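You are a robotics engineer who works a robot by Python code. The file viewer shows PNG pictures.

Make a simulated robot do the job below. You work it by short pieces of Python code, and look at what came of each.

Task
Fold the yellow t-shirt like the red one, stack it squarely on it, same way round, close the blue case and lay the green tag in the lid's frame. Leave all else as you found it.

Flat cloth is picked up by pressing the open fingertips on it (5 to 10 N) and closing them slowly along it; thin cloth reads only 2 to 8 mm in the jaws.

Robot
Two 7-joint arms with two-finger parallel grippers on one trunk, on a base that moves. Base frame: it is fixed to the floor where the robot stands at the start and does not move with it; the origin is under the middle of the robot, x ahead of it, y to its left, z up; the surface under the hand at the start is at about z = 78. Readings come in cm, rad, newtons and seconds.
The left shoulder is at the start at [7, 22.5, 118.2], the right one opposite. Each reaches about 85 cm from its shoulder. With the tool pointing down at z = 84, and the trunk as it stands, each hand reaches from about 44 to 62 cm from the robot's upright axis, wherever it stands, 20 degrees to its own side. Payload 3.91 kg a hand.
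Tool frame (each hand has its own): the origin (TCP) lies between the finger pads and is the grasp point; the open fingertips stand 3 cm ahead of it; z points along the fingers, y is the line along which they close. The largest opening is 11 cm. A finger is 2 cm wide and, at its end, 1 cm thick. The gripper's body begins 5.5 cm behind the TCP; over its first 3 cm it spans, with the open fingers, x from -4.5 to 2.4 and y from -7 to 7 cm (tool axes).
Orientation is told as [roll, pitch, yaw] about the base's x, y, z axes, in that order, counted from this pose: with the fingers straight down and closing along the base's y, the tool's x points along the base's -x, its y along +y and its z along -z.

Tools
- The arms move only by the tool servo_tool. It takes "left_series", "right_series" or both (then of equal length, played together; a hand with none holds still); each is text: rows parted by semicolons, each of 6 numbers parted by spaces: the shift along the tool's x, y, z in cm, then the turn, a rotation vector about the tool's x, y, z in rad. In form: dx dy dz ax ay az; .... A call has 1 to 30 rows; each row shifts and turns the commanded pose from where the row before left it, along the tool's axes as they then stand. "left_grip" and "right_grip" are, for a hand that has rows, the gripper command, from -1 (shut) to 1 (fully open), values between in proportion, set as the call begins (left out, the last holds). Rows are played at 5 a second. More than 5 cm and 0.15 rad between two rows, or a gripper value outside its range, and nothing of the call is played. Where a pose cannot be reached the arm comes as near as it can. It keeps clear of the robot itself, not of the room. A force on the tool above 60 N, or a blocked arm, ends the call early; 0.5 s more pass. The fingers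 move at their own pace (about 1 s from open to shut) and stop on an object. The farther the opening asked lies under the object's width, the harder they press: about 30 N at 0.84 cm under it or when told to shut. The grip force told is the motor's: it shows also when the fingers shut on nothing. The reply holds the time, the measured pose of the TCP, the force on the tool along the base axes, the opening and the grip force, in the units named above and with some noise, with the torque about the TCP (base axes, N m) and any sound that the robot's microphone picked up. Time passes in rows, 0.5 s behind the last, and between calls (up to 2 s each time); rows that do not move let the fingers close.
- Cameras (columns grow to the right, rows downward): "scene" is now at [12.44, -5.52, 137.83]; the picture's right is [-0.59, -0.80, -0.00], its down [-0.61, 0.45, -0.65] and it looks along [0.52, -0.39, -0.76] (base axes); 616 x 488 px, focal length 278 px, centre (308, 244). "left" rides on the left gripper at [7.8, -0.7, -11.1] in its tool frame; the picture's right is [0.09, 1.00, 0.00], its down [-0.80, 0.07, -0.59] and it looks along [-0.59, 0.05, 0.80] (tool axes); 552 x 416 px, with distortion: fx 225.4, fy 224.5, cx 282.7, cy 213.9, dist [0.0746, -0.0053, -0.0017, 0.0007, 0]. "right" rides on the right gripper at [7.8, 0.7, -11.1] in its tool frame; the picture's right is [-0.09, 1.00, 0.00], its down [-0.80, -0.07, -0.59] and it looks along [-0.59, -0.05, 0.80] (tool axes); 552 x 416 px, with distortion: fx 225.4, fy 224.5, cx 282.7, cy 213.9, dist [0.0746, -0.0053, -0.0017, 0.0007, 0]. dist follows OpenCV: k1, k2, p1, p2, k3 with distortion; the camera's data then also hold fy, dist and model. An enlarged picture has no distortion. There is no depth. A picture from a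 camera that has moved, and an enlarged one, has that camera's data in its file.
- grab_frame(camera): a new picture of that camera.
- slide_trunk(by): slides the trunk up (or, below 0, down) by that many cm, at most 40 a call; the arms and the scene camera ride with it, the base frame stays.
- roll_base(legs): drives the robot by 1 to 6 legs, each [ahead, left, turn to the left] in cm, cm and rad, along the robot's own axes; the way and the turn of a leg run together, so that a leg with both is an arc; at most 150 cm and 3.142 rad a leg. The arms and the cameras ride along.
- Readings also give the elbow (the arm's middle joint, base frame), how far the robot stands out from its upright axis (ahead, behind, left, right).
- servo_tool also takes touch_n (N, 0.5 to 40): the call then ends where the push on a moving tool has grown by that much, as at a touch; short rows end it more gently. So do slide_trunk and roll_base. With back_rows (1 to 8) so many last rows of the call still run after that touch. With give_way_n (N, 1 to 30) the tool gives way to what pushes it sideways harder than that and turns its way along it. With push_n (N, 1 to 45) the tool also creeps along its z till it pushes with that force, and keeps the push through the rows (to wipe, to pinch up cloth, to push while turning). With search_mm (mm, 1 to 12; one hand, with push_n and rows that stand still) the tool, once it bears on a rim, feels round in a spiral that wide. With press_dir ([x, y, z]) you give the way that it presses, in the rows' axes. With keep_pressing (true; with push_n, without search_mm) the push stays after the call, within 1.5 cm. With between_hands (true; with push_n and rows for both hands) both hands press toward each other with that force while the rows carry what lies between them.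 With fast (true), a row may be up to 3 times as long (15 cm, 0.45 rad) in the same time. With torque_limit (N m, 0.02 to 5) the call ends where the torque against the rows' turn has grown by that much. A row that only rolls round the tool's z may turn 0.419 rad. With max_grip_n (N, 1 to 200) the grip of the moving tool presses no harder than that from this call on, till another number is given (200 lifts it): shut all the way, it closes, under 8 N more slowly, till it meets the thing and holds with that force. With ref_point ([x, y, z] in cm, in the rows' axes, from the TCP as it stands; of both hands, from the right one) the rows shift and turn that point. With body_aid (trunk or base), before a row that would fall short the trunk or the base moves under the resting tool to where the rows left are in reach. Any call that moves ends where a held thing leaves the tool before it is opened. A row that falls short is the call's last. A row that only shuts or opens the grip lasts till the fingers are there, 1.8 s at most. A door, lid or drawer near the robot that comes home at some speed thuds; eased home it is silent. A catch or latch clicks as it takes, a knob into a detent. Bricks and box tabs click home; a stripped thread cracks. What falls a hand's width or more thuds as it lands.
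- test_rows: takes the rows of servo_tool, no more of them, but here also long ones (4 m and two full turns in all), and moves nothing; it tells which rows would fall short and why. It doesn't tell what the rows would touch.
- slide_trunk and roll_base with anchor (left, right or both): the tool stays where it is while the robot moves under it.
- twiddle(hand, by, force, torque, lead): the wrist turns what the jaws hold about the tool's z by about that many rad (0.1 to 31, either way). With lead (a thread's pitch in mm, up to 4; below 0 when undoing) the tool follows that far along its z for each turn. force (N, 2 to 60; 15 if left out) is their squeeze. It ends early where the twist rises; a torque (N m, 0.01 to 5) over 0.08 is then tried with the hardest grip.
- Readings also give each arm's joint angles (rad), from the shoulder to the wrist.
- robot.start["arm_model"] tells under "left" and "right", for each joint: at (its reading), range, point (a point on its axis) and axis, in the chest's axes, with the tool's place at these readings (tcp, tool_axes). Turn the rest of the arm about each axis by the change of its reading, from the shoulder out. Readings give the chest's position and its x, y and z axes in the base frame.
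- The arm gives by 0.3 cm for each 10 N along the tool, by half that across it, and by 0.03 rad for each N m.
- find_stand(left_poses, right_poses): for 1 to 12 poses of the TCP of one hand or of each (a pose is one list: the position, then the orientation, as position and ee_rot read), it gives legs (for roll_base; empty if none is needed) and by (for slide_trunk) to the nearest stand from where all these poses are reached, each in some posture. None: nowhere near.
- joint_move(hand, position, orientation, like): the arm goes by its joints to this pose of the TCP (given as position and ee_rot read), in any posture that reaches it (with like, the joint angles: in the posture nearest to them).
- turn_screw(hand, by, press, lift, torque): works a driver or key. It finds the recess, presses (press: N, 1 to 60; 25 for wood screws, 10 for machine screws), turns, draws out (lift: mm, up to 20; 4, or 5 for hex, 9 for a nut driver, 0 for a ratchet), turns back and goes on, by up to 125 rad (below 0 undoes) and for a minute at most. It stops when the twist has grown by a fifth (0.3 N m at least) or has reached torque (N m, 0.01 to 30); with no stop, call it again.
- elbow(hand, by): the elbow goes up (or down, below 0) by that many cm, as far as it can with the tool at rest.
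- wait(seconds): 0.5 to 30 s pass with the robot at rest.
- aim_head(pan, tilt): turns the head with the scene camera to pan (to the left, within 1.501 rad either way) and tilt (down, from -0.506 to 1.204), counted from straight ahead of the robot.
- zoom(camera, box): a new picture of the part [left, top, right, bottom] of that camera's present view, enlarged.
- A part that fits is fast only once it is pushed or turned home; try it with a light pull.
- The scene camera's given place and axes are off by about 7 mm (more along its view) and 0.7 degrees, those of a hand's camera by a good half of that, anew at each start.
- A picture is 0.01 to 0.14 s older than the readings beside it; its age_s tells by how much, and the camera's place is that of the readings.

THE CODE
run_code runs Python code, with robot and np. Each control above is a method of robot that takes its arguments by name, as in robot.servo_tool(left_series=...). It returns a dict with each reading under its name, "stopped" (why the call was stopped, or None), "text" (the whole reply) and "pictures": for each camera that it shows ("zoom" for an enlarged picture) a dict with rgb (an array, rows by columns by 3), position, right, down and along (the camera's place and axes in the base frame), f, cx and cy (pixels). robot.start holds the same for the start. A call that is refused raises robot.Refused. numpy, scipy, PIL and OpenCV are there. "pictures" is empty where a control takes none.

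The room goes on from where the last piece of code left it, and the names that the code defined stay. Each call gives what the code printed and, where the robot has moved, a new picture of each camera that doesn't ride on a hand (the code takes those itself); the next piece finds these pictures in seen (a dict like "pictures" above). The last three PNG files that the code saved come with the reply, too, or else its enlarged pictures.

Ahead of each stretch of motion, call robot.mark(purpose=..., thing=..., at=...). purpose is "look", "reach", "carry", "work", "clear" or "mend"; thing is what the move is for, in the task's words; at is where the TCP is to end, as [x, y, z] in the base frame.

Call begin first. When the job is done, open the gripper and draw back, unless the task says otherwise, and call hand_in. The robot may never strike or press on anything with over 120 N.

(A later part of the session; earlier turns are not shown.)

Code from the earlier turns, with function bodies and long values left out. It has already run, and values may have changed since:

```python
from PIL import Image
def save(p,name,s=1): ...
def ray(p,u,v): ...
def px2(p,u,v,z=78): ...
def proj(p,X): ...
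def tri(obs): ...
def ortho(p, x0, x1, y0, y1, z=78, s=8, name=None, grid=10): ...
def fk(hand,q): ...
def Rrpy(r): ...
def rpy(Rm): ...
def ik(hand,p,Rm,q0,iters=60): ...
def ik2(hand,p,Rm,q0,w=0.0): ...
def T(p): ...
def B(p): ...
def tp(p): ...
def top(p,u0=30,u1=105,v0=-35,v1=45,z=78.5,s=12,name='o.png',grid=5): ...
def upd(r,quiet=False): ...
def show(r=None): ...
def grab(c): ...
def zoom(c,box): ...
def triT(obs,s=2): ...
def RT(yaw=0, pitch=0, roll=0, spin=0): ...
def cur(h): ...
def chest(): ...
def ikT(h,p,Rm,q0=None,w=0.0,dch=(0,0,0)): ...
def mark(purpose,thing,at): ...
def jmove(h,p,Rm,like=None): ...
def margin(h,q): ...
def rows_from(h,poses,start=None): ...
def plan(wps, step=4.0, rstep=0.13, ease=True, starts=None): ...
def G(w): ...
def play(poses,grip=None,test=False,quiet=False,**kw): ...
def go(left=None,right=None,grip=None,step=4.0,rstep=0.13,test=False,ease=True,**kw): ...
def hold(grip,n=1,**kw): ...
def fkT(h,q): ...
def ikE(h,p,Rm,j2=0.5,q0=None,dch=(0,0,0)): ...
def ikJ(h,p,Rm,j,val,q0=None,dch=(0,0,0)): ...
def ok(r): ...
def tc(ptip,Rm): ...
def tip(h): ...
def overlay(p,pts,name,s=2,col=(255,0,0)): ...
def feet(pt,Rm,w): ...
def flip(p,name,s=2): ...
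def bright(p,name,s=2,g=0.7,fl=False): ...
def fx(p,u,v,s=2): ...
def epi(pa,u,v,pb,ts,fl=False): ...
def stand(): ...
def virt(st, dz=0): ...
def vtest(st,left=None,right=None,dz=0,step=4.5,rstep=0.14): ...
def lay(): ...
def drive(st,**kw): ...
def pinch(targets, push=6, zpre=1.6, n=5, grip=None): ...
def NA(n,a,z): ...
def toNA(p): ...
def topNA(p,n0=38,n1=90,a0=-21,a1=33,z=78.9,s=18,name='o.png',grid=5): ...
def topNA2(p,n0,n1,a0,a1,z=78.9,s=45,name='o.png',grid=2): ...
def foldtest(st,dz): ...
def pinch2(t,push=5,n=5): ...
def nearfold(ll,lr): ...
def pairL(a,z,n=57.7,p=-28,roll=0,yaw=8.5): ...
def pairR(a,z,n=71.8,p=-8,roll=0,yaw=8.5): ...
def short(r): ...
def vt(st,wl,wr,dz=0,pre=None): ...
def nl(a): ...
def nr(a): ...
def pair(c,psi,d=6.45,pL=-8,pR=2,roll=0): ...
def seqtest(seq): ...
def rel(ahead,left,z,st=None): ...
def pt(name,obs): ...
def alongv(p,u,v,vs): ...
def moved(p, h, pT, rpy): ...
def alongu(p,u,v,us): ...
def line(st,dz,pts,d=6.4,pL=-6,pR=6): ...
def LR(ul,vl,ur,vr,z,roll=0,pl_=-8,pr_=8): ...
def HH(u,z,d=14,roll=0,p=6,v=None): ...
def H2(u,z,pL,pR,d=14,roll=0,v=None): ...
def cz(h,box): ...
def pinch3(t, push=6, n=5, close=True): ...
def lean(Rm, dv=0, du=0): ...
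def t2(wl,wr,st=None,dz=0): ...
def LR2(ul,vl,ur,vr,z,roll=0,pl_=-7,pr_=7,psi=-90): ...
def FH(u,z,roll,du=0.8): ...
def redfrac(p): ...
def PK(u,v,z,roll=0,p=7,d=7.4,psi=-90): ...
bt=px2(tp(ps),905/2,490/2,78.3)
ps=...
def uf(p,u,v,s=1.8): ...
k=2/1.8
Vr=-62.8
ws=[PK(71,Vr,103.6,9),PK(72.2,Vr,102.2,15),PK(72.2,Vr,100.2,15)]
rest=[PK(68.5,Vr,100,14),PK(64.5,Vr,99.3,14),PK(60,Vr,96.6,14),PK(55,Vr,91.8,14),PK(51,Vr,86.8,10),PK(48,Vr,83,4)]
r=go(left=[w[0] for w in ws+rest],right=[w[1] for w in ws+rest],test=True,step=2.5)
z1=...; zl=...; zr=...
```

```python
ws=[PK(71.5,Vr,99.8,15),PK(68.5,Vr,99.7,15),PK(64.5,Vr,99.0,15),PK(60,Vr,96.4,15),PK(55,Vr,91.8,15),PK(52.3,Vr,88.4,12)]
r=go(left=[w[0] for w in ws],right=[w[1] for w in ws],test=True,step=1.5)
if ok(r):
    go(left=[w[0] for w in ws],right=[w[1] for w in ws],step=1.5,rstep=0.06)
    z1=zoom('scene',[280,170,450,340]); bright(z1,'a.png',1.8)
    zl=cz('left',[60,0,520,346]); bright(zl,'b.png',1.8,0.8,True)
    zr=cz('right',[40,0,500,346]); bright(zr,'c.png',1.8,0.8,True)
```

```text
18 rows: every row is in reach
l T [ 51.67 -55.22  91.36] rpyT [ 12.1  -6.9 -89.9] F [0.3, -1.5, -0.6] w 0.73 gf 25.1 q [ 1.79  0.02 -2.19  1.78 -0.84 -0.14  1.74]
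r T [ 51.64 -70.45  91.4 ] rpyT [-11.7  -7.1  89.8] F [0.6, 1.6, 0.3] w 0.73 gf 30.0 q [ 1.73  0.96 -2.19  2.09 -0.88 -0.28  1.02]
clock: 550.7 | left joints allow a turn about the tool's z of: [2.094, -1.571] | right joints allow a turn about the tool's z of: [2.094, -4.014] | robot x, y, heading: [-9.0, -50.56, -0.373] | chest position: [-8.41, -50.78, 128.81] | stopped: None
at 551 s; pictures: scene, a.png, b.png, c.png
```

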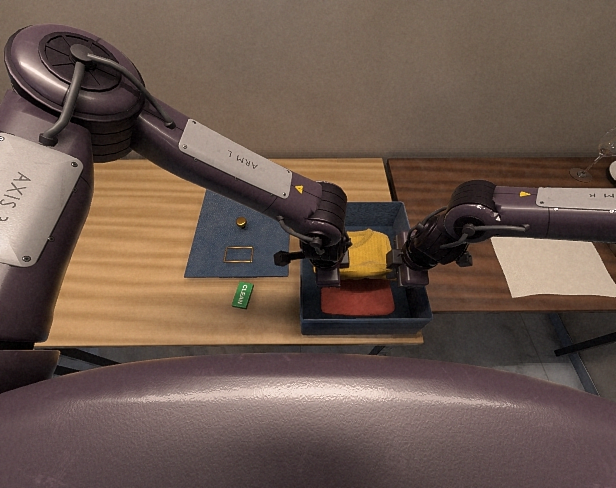

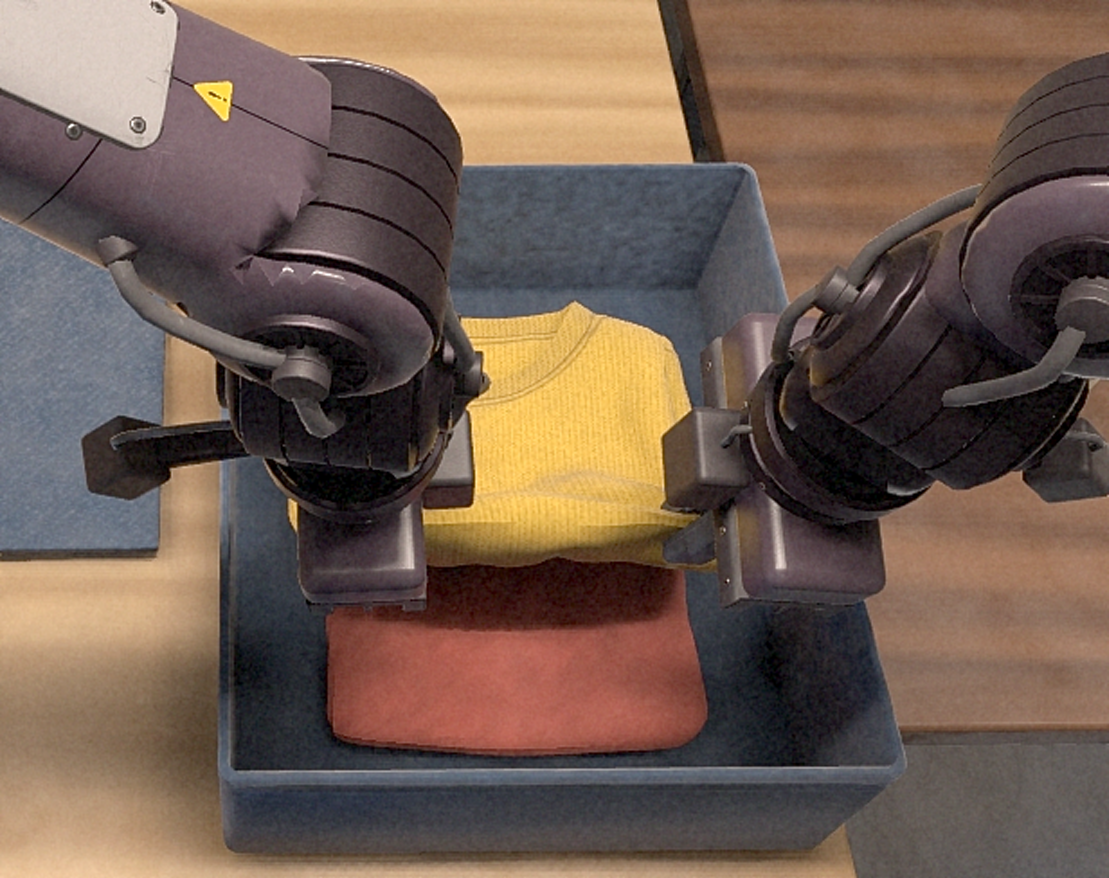

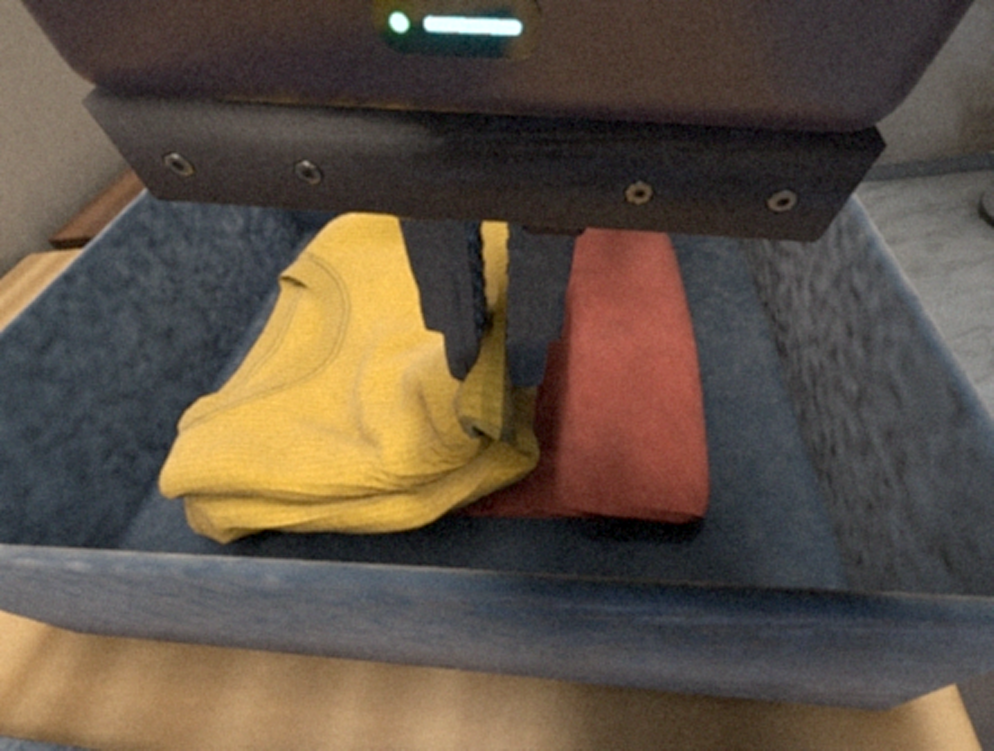

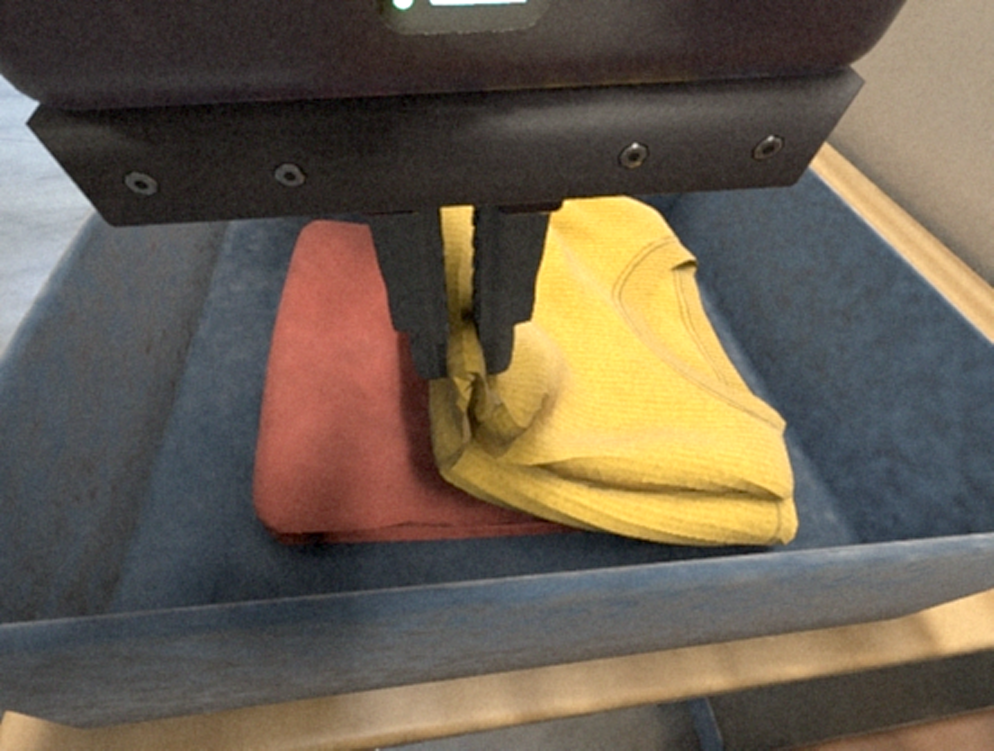

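```python
pt('R collar',[(z1,575*k,302*k),(zr,*uf(zr,783,428))])
pt('R collar L cam',[(z1,575*k,302*k),(zl,*uf(zl,280,277))])
pt('R shoulder',[(z1,672*k,345*k),(zr,*uf(zr,792,495))])
pt('L collar',[(zl,*uf(zl,200,397)),(zr,*uf(zr,697,262))])
print('hem R',px2(tp(zr),*(np.array(uf(zr,797,535))/2),80.0),'hem L',px2(tp(zl),*(np.array(uf(zl,225,542))/2),79.6),'sh L',px2(tp(zl),*(np.array(uf(zl,160,490))/2),82))
print('red corners',px2(tp(zr),*(np.array(uf(zr,262,525))/2),80.0),px2(tp(zl),*(np.array(uf(zl,703,517))/2),80.0))
top(zr,42,76,-78,-56,81.0,24,'a.png',grid=2); top(zl,42,76,-70,-48,81.0,24,'b.png',grid=2)
```

```text
R collar [ 71.22 -68.8   80.63] [0.09, 0.09]
R collar L cam [ 71.06 -68.79  80.57] [0.09, 0.09]
R shoulder [ 66.88 -73.14  82.97] [0.3, 0.3]
L collar [ 69.85 -58.28  82.44] [0.31, 0.31]
hem R [ 69.34 -73.86  80.  ] hem L [ 66.46 -52.27  79.6 ] sh L [ 68.99 -53.57  82.  ]
red corners [ 46.02 -72.29  80.  ] [ 45.72 -54.08  80.  ]
at 551 s; pictures: a.png, b.png
```

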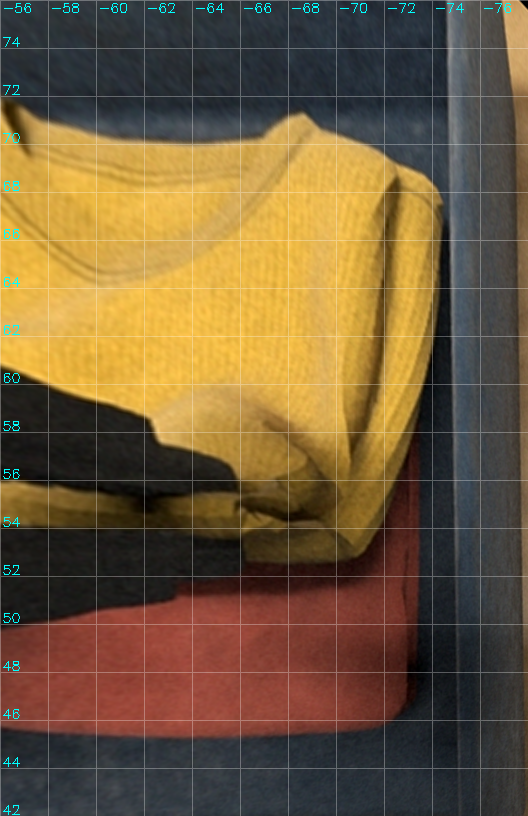

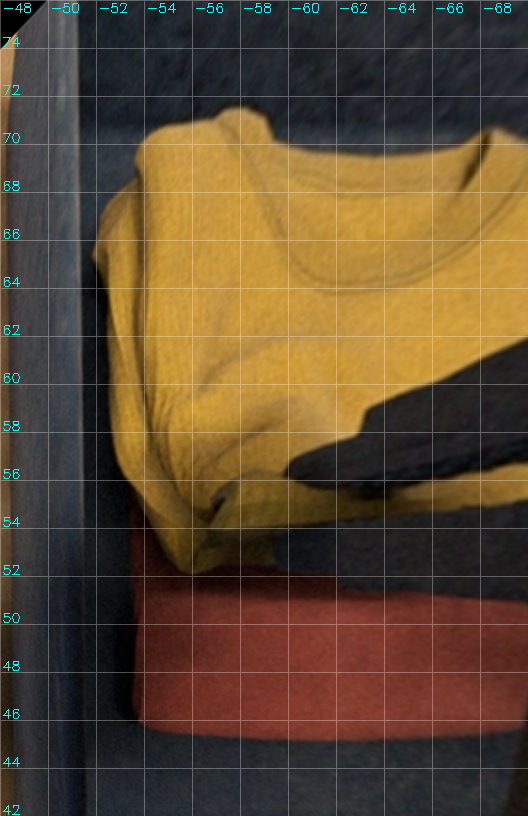

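```python
ws=[PK(50,Vr-0.1,85.6,8),PK(48.2,Vr-0.2,83.3,4)]
r=go(left=[w[0] for w in ws],right=[w[1] for w in ws],test=True,step=1.2)
if ok(r):
    go(left=[w[0] for w in ws],right=[w[1] for w in ws],step=1.2,rstep=0.06)
    z1=zoom('scene',[280,170,450,340]); bright(z1,'a.png',1.8)
    zl=cz('left',[92,0,552,346]); zr=cz('right',[0,0,460,346])
    a=top(zr,42,76,-78,-56,81.5,24,None,grid=2); b=top(zl,42,76,-70,-48,81.5,24,None,grid=2); Image.fromarray(np.hstack([b,a])).save('b.png')
    Image.fromarray(np.hstack([zl['rgb'][::-1,::-1],zr['rgb'][::-1,::-1]])).resize((1656,624),Image.LANCZOS).save('c.png')
```

```text
7 rows: every row is in reach
l T [ 48.01 -55.26  86.31] rpyT [  4.1  -7.2 -89.8] F [-0.8, -1.6, 1.2] w 0.73 gf 24.8 q [ 1.67  0.01 -2.22  1.73 -0.81 -0.09  1.69]
r T [ 48.04 -70.75  86.28] rpyT [-4.2 -7.1 90.3] F [0.2, 1.0, 0.9] w 0.73 gf 29.8 q [ 1.58  0.95 -2.17  2.03 -0.87 -0.24  0.97]
clock: 552.7 | left joints allow a turn about the tool's z of: [4.887, -1.745] | right joints allow a turn about the tool's z of: [2.094, -4.014] | robot x, y, heading: [-9.0, -50.56, -0.373] | chest position: [-8.4, -50.79, 128.3] | stopped: None
at 553 s; pictures: scene, a.png, b.png, c.png
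```

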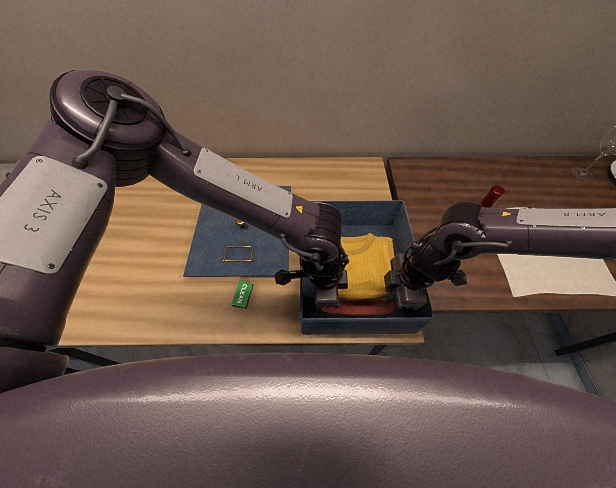

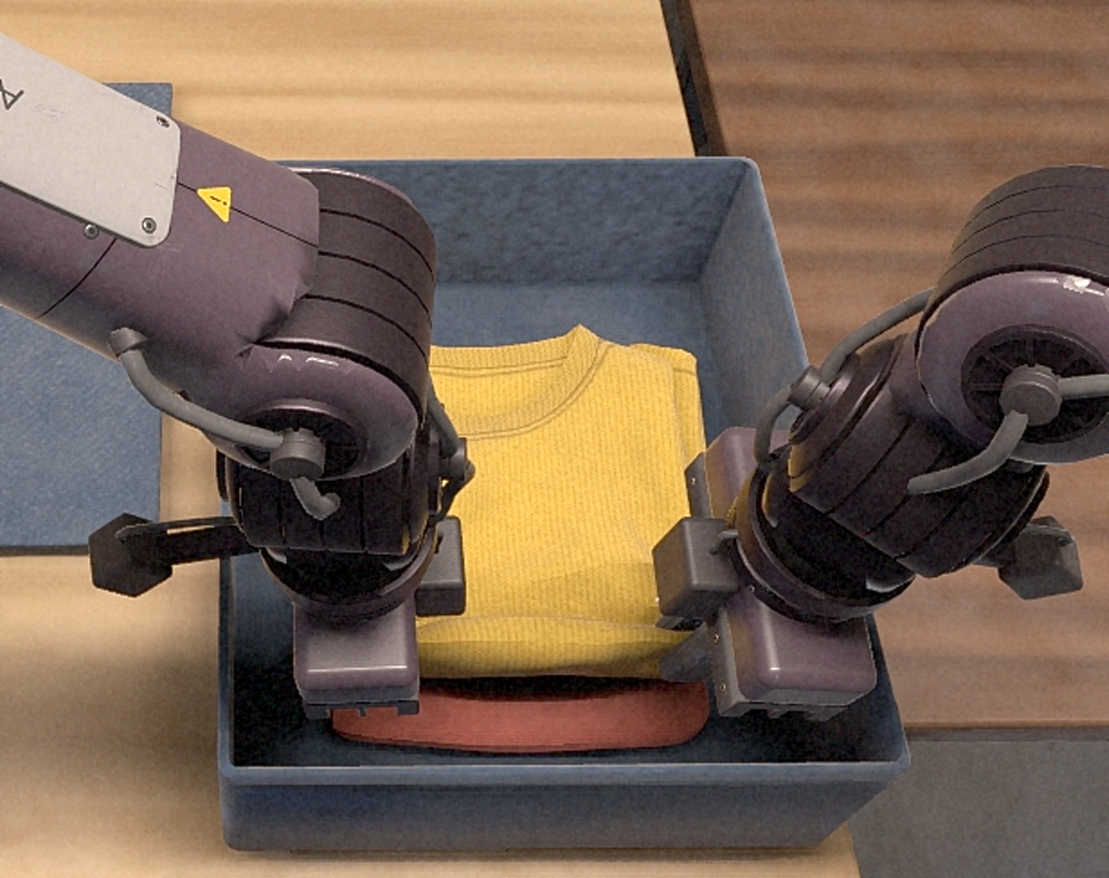

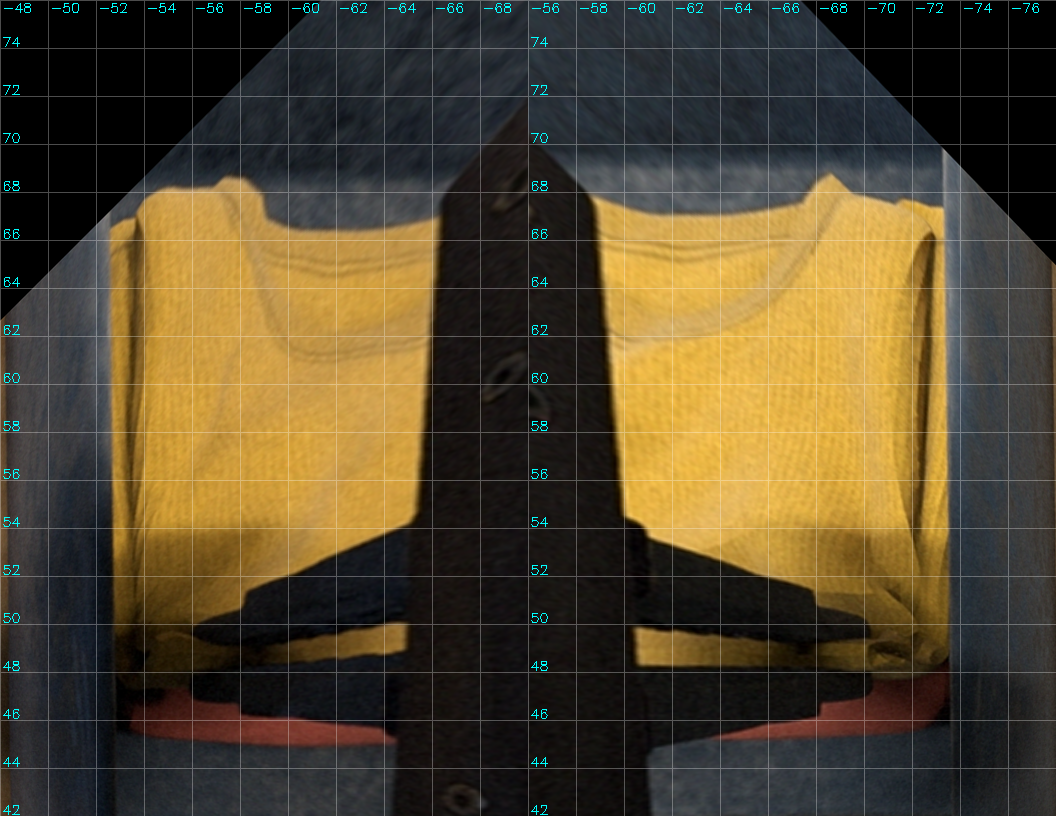

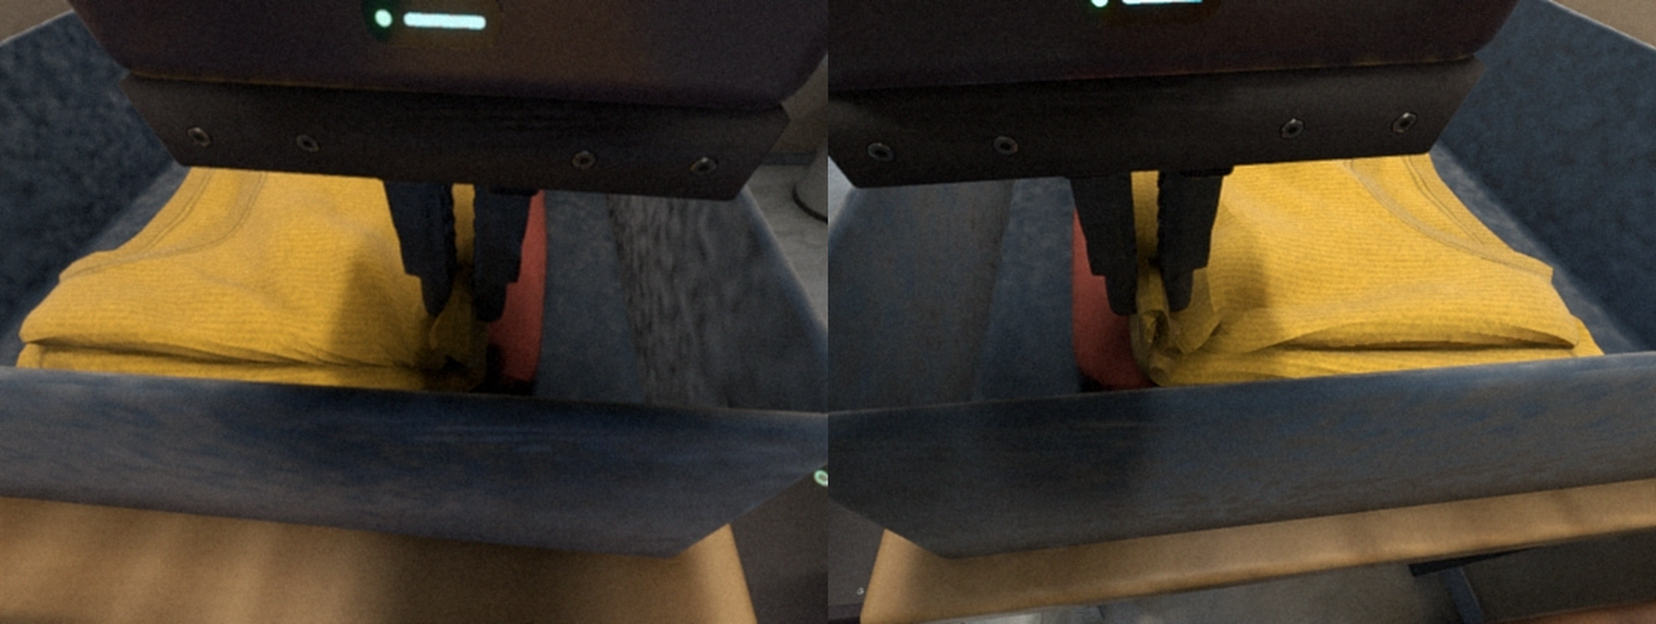

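```python
b=PK(47.2,Vr-0.2,83.8,3); up=PK(47.6,Vr-0.2,96,0)
r=go(left=[b[0],up[0]],right=[b[1],up[1]],test=True)
if ok(r):
    mark('clear','yellow t-shirt',up[0][0])
    a={h+'_series':'0 0 0 0 0 0; '+rows_from(h,[w])+'; 0 0 0 0 0 0' for h,w in (('left',b[0]),('right',b[1]))}
    upd(robot.servo_tool(**a,left_grip=G(5.5),right_grip=G(5.5)),True)
    go(left=[up[0]],right=[up[1]],step=2.5)
    z1=zoom('scene',[280,170,450,340]); bright(z1,'a.png',1.8)
    zl=cz('left',[92,0,552,346]); zr=cz('right',[0,0,460,346])
    a=top(zr,42,76,-78,-56,81.5,24,None,grid=2); b_=top(zl,42,76,-70,-48,81.5,24,None,grid=2); Image.fromarray(np.hstack([b_,a])).save('b.png')
    Image.fromarray(np.hstack([zl['rgb'][::-1,::-1],zr['rgb'][::-1,::-1]])).resize((1656,624),Image.LANCZOS).save('c.png')
```

```text
5 rows: every row is in reach
l T [ 47.47 -55.17  98.94] rpyT [  0.4  -6.9 -89.8] F [1.6, -2.6, -0.2] w 5.46 gf 0.1 q [ 1.91  0.13 -2.01  1.9  -0.98  0.17  1.77]
r T [ 47.59 -70.76  99.  ] rpyT [ 0.1 -6.9 90. ] F [-0.3, 1.7, 0.7] w 5.54 gf 0.0 q [ 1.87  1.03 -2.03  2.2  -1.21  0.06  1.13]
clock: 561.0 | left joints allow a turn about the tool's z of: [3.665, -1.396] | right joints allow a turn about the tool's z of: [1.92, -4.189] | robot x, y, heading: [-9.0, -50.56, -0.373] | chest position: [-8.44, -50.75, 128.36] | stopped: None
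at 561 s; pictures: scene, a.png, b.png, c.png
```

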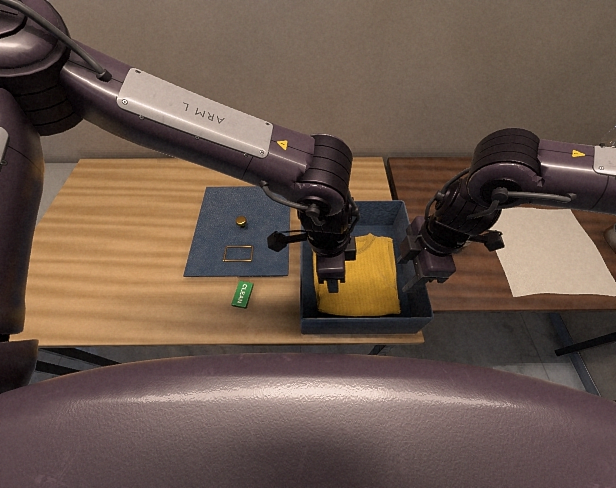

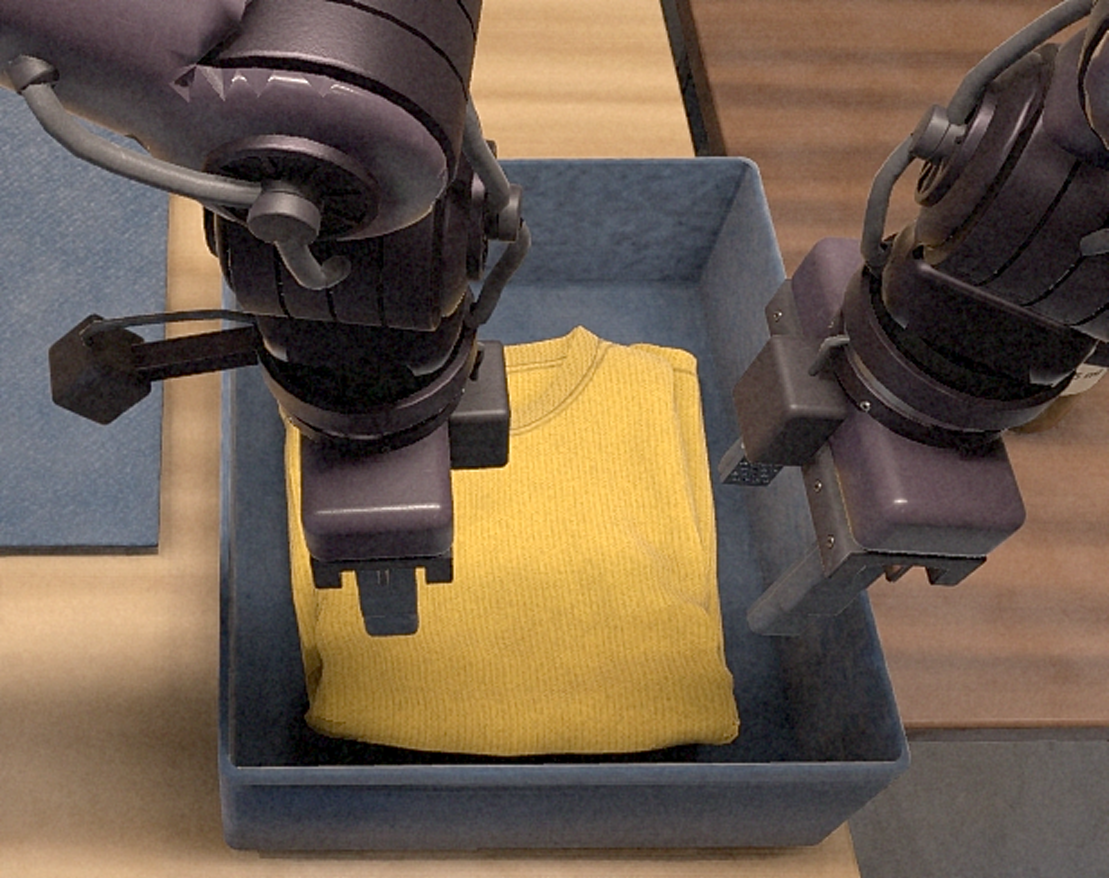

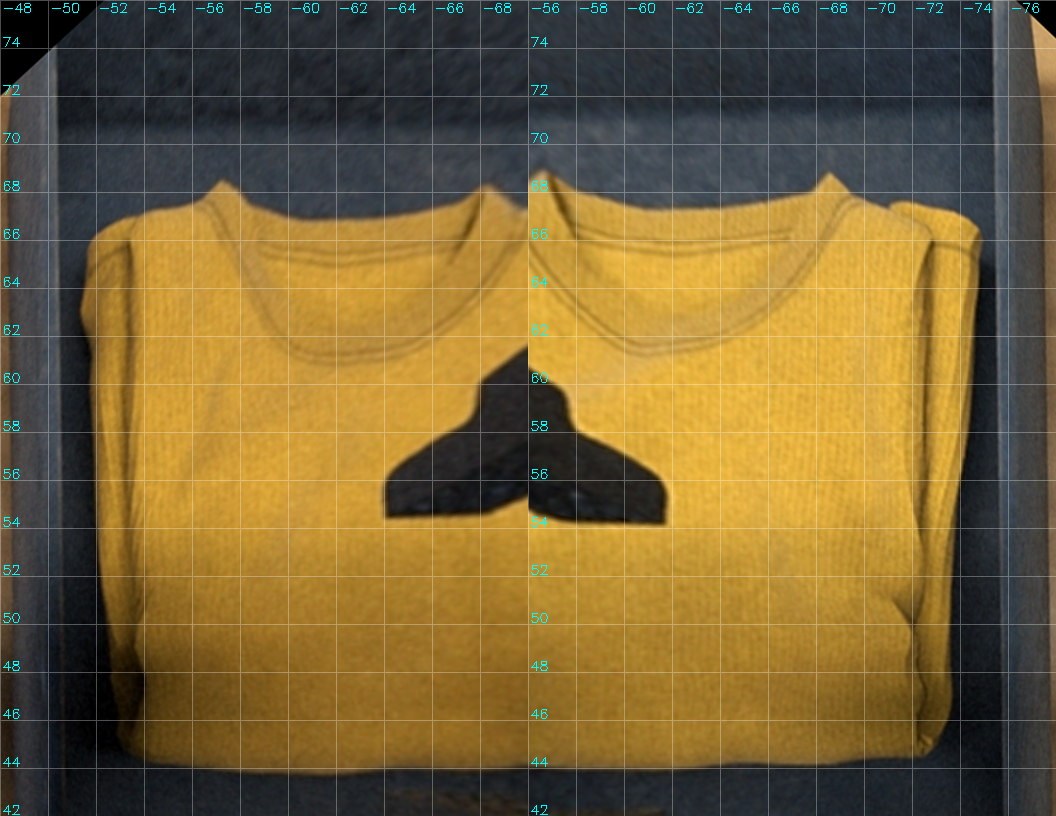

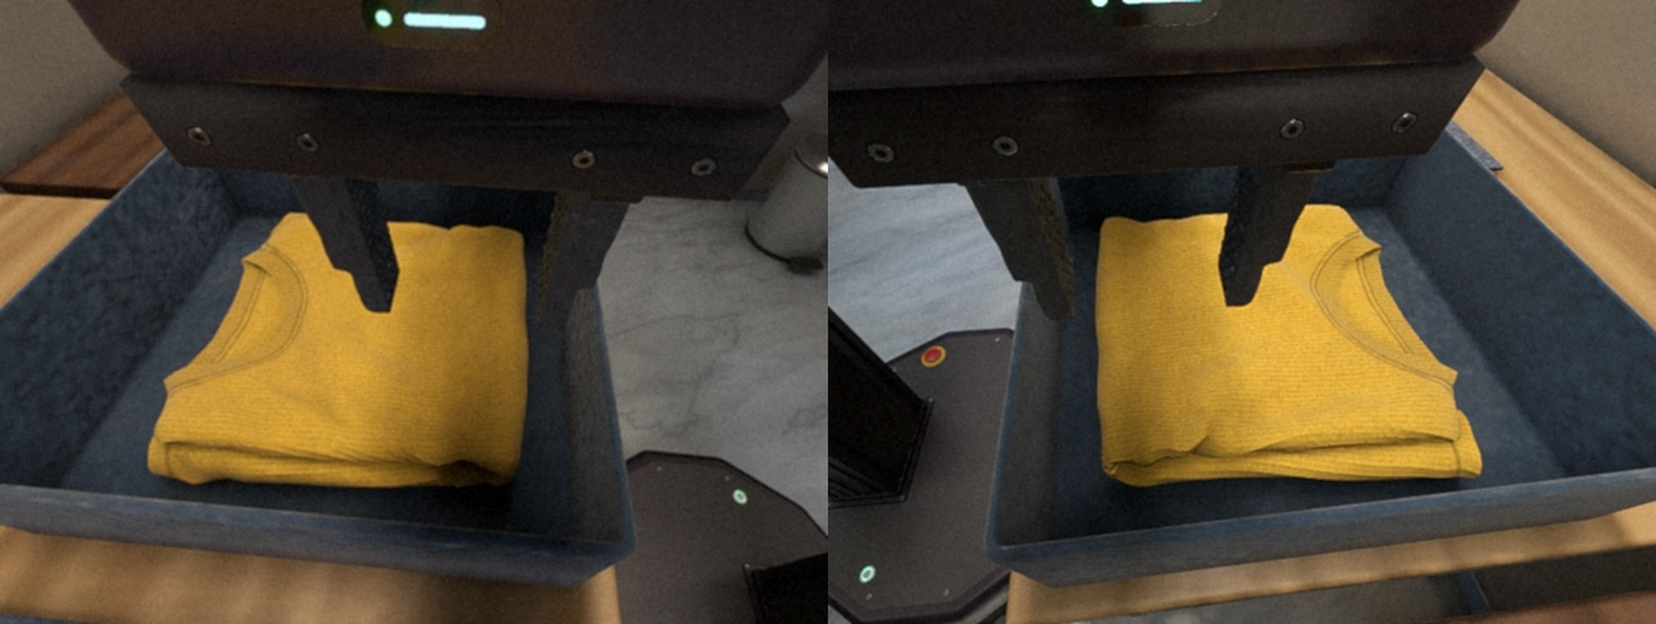

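```python
zL=zoom('scene',[175,175,305,285]); save(zL,'a.png',2)
zK=zoom('scene',[222,205,262,240]); save(zK,'b.png',2)
top(zL,52,94,-48,-12,79.3,24,'c.png',grid=2)
```

```text
at 561 s; pictures: a.png, b.png, c.png
```

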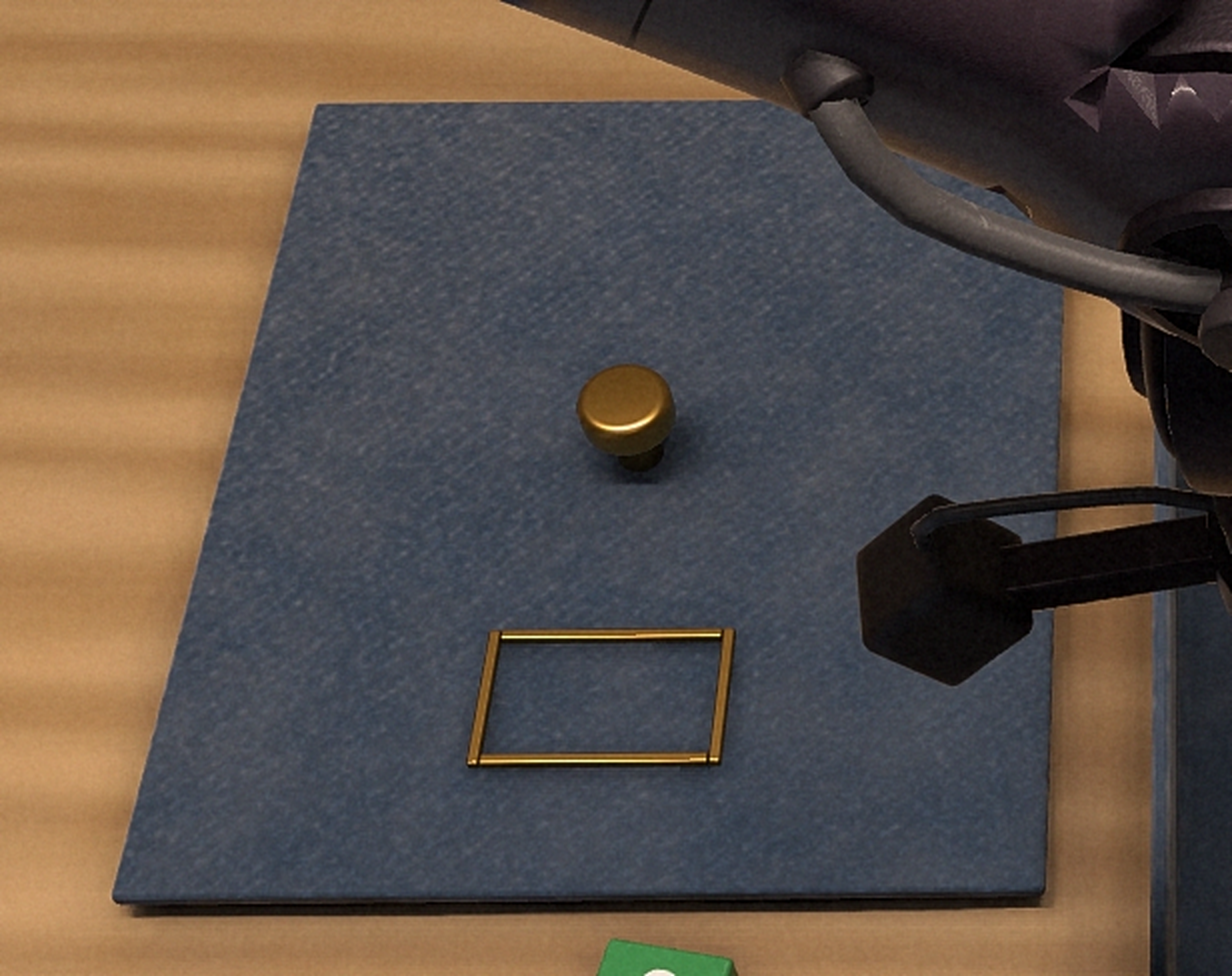

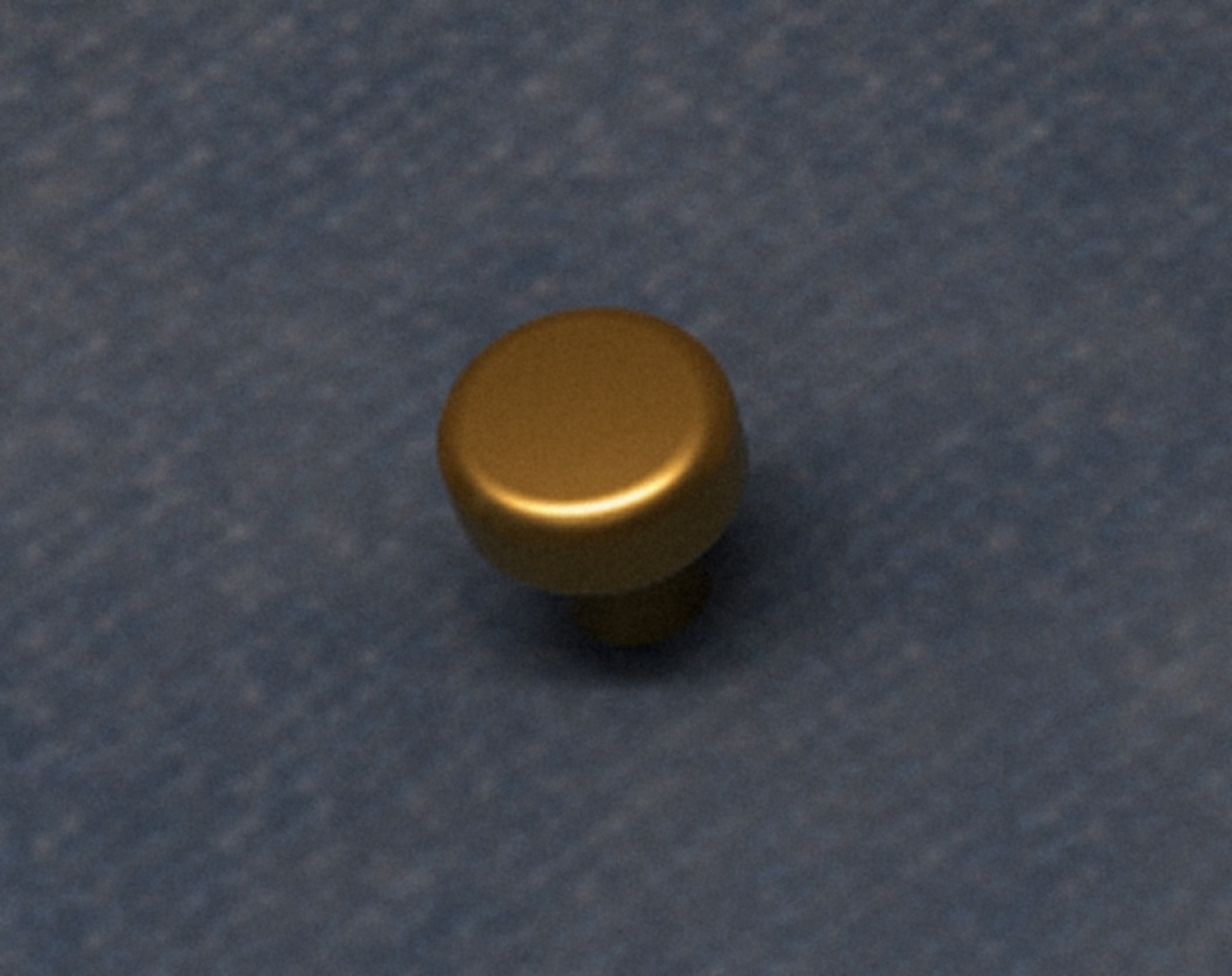

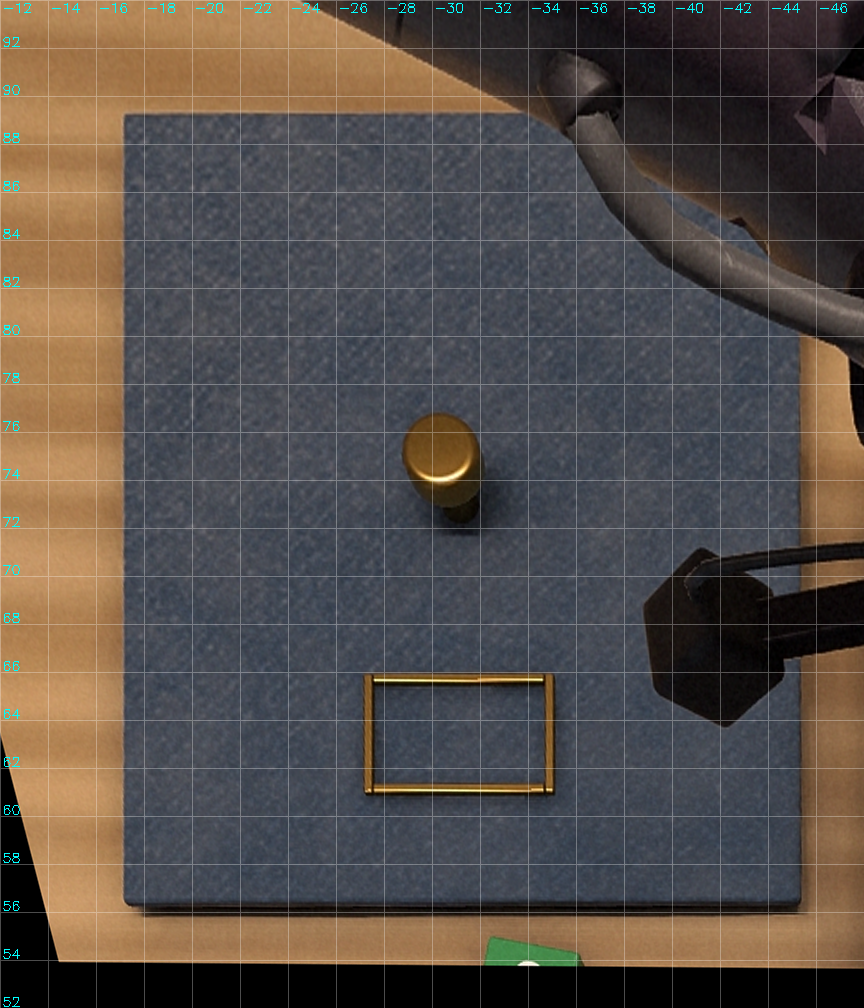

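```python
RK=RT(-90,0,0); K=np.array([72.8,-30.7,83.0])
wl=[(np.array([56,-46,101]),RT(-90,-4,0)),(np.array([68,-34,96.5]),RK),(K+[0,0,7],RK)]
wr=[(np.array([46,-77,102]),RT(-90,5,0,180)),(np.array([44,-84,103.5]),RT(-90,3,0,180)),(np.array([43.5,-86,103.5]),RT(-90,2,0,180))]
more=[(K,RK),(K+[0,0,14],RK),(np.array([57.2,-62.9,97]),RK),(np.array([57.2,-62.9,92]),RK)]
for dz in (0,-5,-8):
    print(dz,short(seqtest([(stand(),dz,(a,b)) for a,b in zip(wl+more,wr+[wr[-1]]*4)])))
```

```text
0 right hand would fall short: row 3, 4, 5, 6, 7 (row 3: joint 3, 5 at its end (1 is at the shoulder); short by 2.0 cm and 0.0 rad; another posture of the arm reaches the last pose)
-5 right hand would fall short: row 2, 3, 4, 5, 6, 7 (row 2: joint 3, 5 at its end (1 is at the shoulder); short by 2.1 cm and 0.0 rad; another posture of the arm reaches the last pose)
-8 right hand would fall short: row 2, 3, 4, 5, 6, 7 (row 2: joint 3, 5 at its end (1 is at the shoulder); short by 3.0 cm and 0.0 rad; another posture of the arm reaches the last pose)
at 561 s; pictures: scene
```

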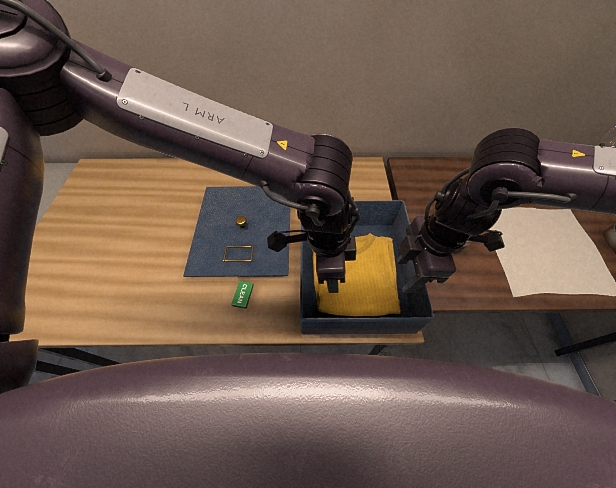

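```python
best=None
for (u,v,z,p) in [(47,-85,101,8),(48,-85,100,15),(49,-85,101,10),(50,-86,101,6),(46,-85,98,12)]:
    wr=[(np.array([47.5,-76,100.5]),RT(-90,8,0,180)),(np.array([(u+47.5)/2,v+2.5,z]),RT(-90,p,0,180)),(np.array([u,v,z]),RT(-90,p,0,180))]
    r=seqtest([(stand(),0,(a,b)) for a,b in zip(wl+more,wr+[wr[-1]]*4)]); print(u,v,z,p,short(r))
    if ok(r) and best is None: best=wr
if best is not None:
    r=go(left=wl,right=best,test=True)
    if ok(r):
        mark('reach','blue case lid',K)
        go(left=wl,right=best,step=3.5)
        zl=cz('left',[170,60,400,234]); overlay(zl,feet(K+[0,0,-0.5],RK,5.5),'a.png')
        zc=zoom('scene',[285,185,445,345]); save(zc,'b.png',2); top(zc,38,78,-80,-46,81.5,24,'c.png',grid=2)
```

```text
47 -85 101 8 every row is in reach
48 -85 100 15 every row is in reach
49 -85 101 10 every row is in reach
50 -86 101 6 every row is in reach
46 -85 98 12 every row is in reach
11 rows: every row is in reach
l T [ 72.95 -30.87  89.86] rpyT [ -0.1  -0.3 -90.4] F [-0.1, -1.6, -0.4] w 5.46 gf 0.0 q [ 1.57  0.24 -2.19  0.82 -1.08  0.41  0.68]
r T [ 46.99 -85.07 100.95] rpyT [-0.2 -8.2 90.1] F [-0.1, 0.9, 0.2] w 5.54 gf 0.1 q [ 1.99  1.47 -2.05  2.09 -1.41  0.12  0.61]
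clock: 564.2 | left joints allow a turn about the tool's z of: [3.84, -2.793] | right joints allow a turn about the tool's z of: [2.269, -3.491] | robot x, y, heading: [-9.0, -50.56, -0.373] | chest position: [-8.41, -50.75, 128.47] | stopped: None
at 564 s; pictures: scene, a.png, b.png, c.png
```

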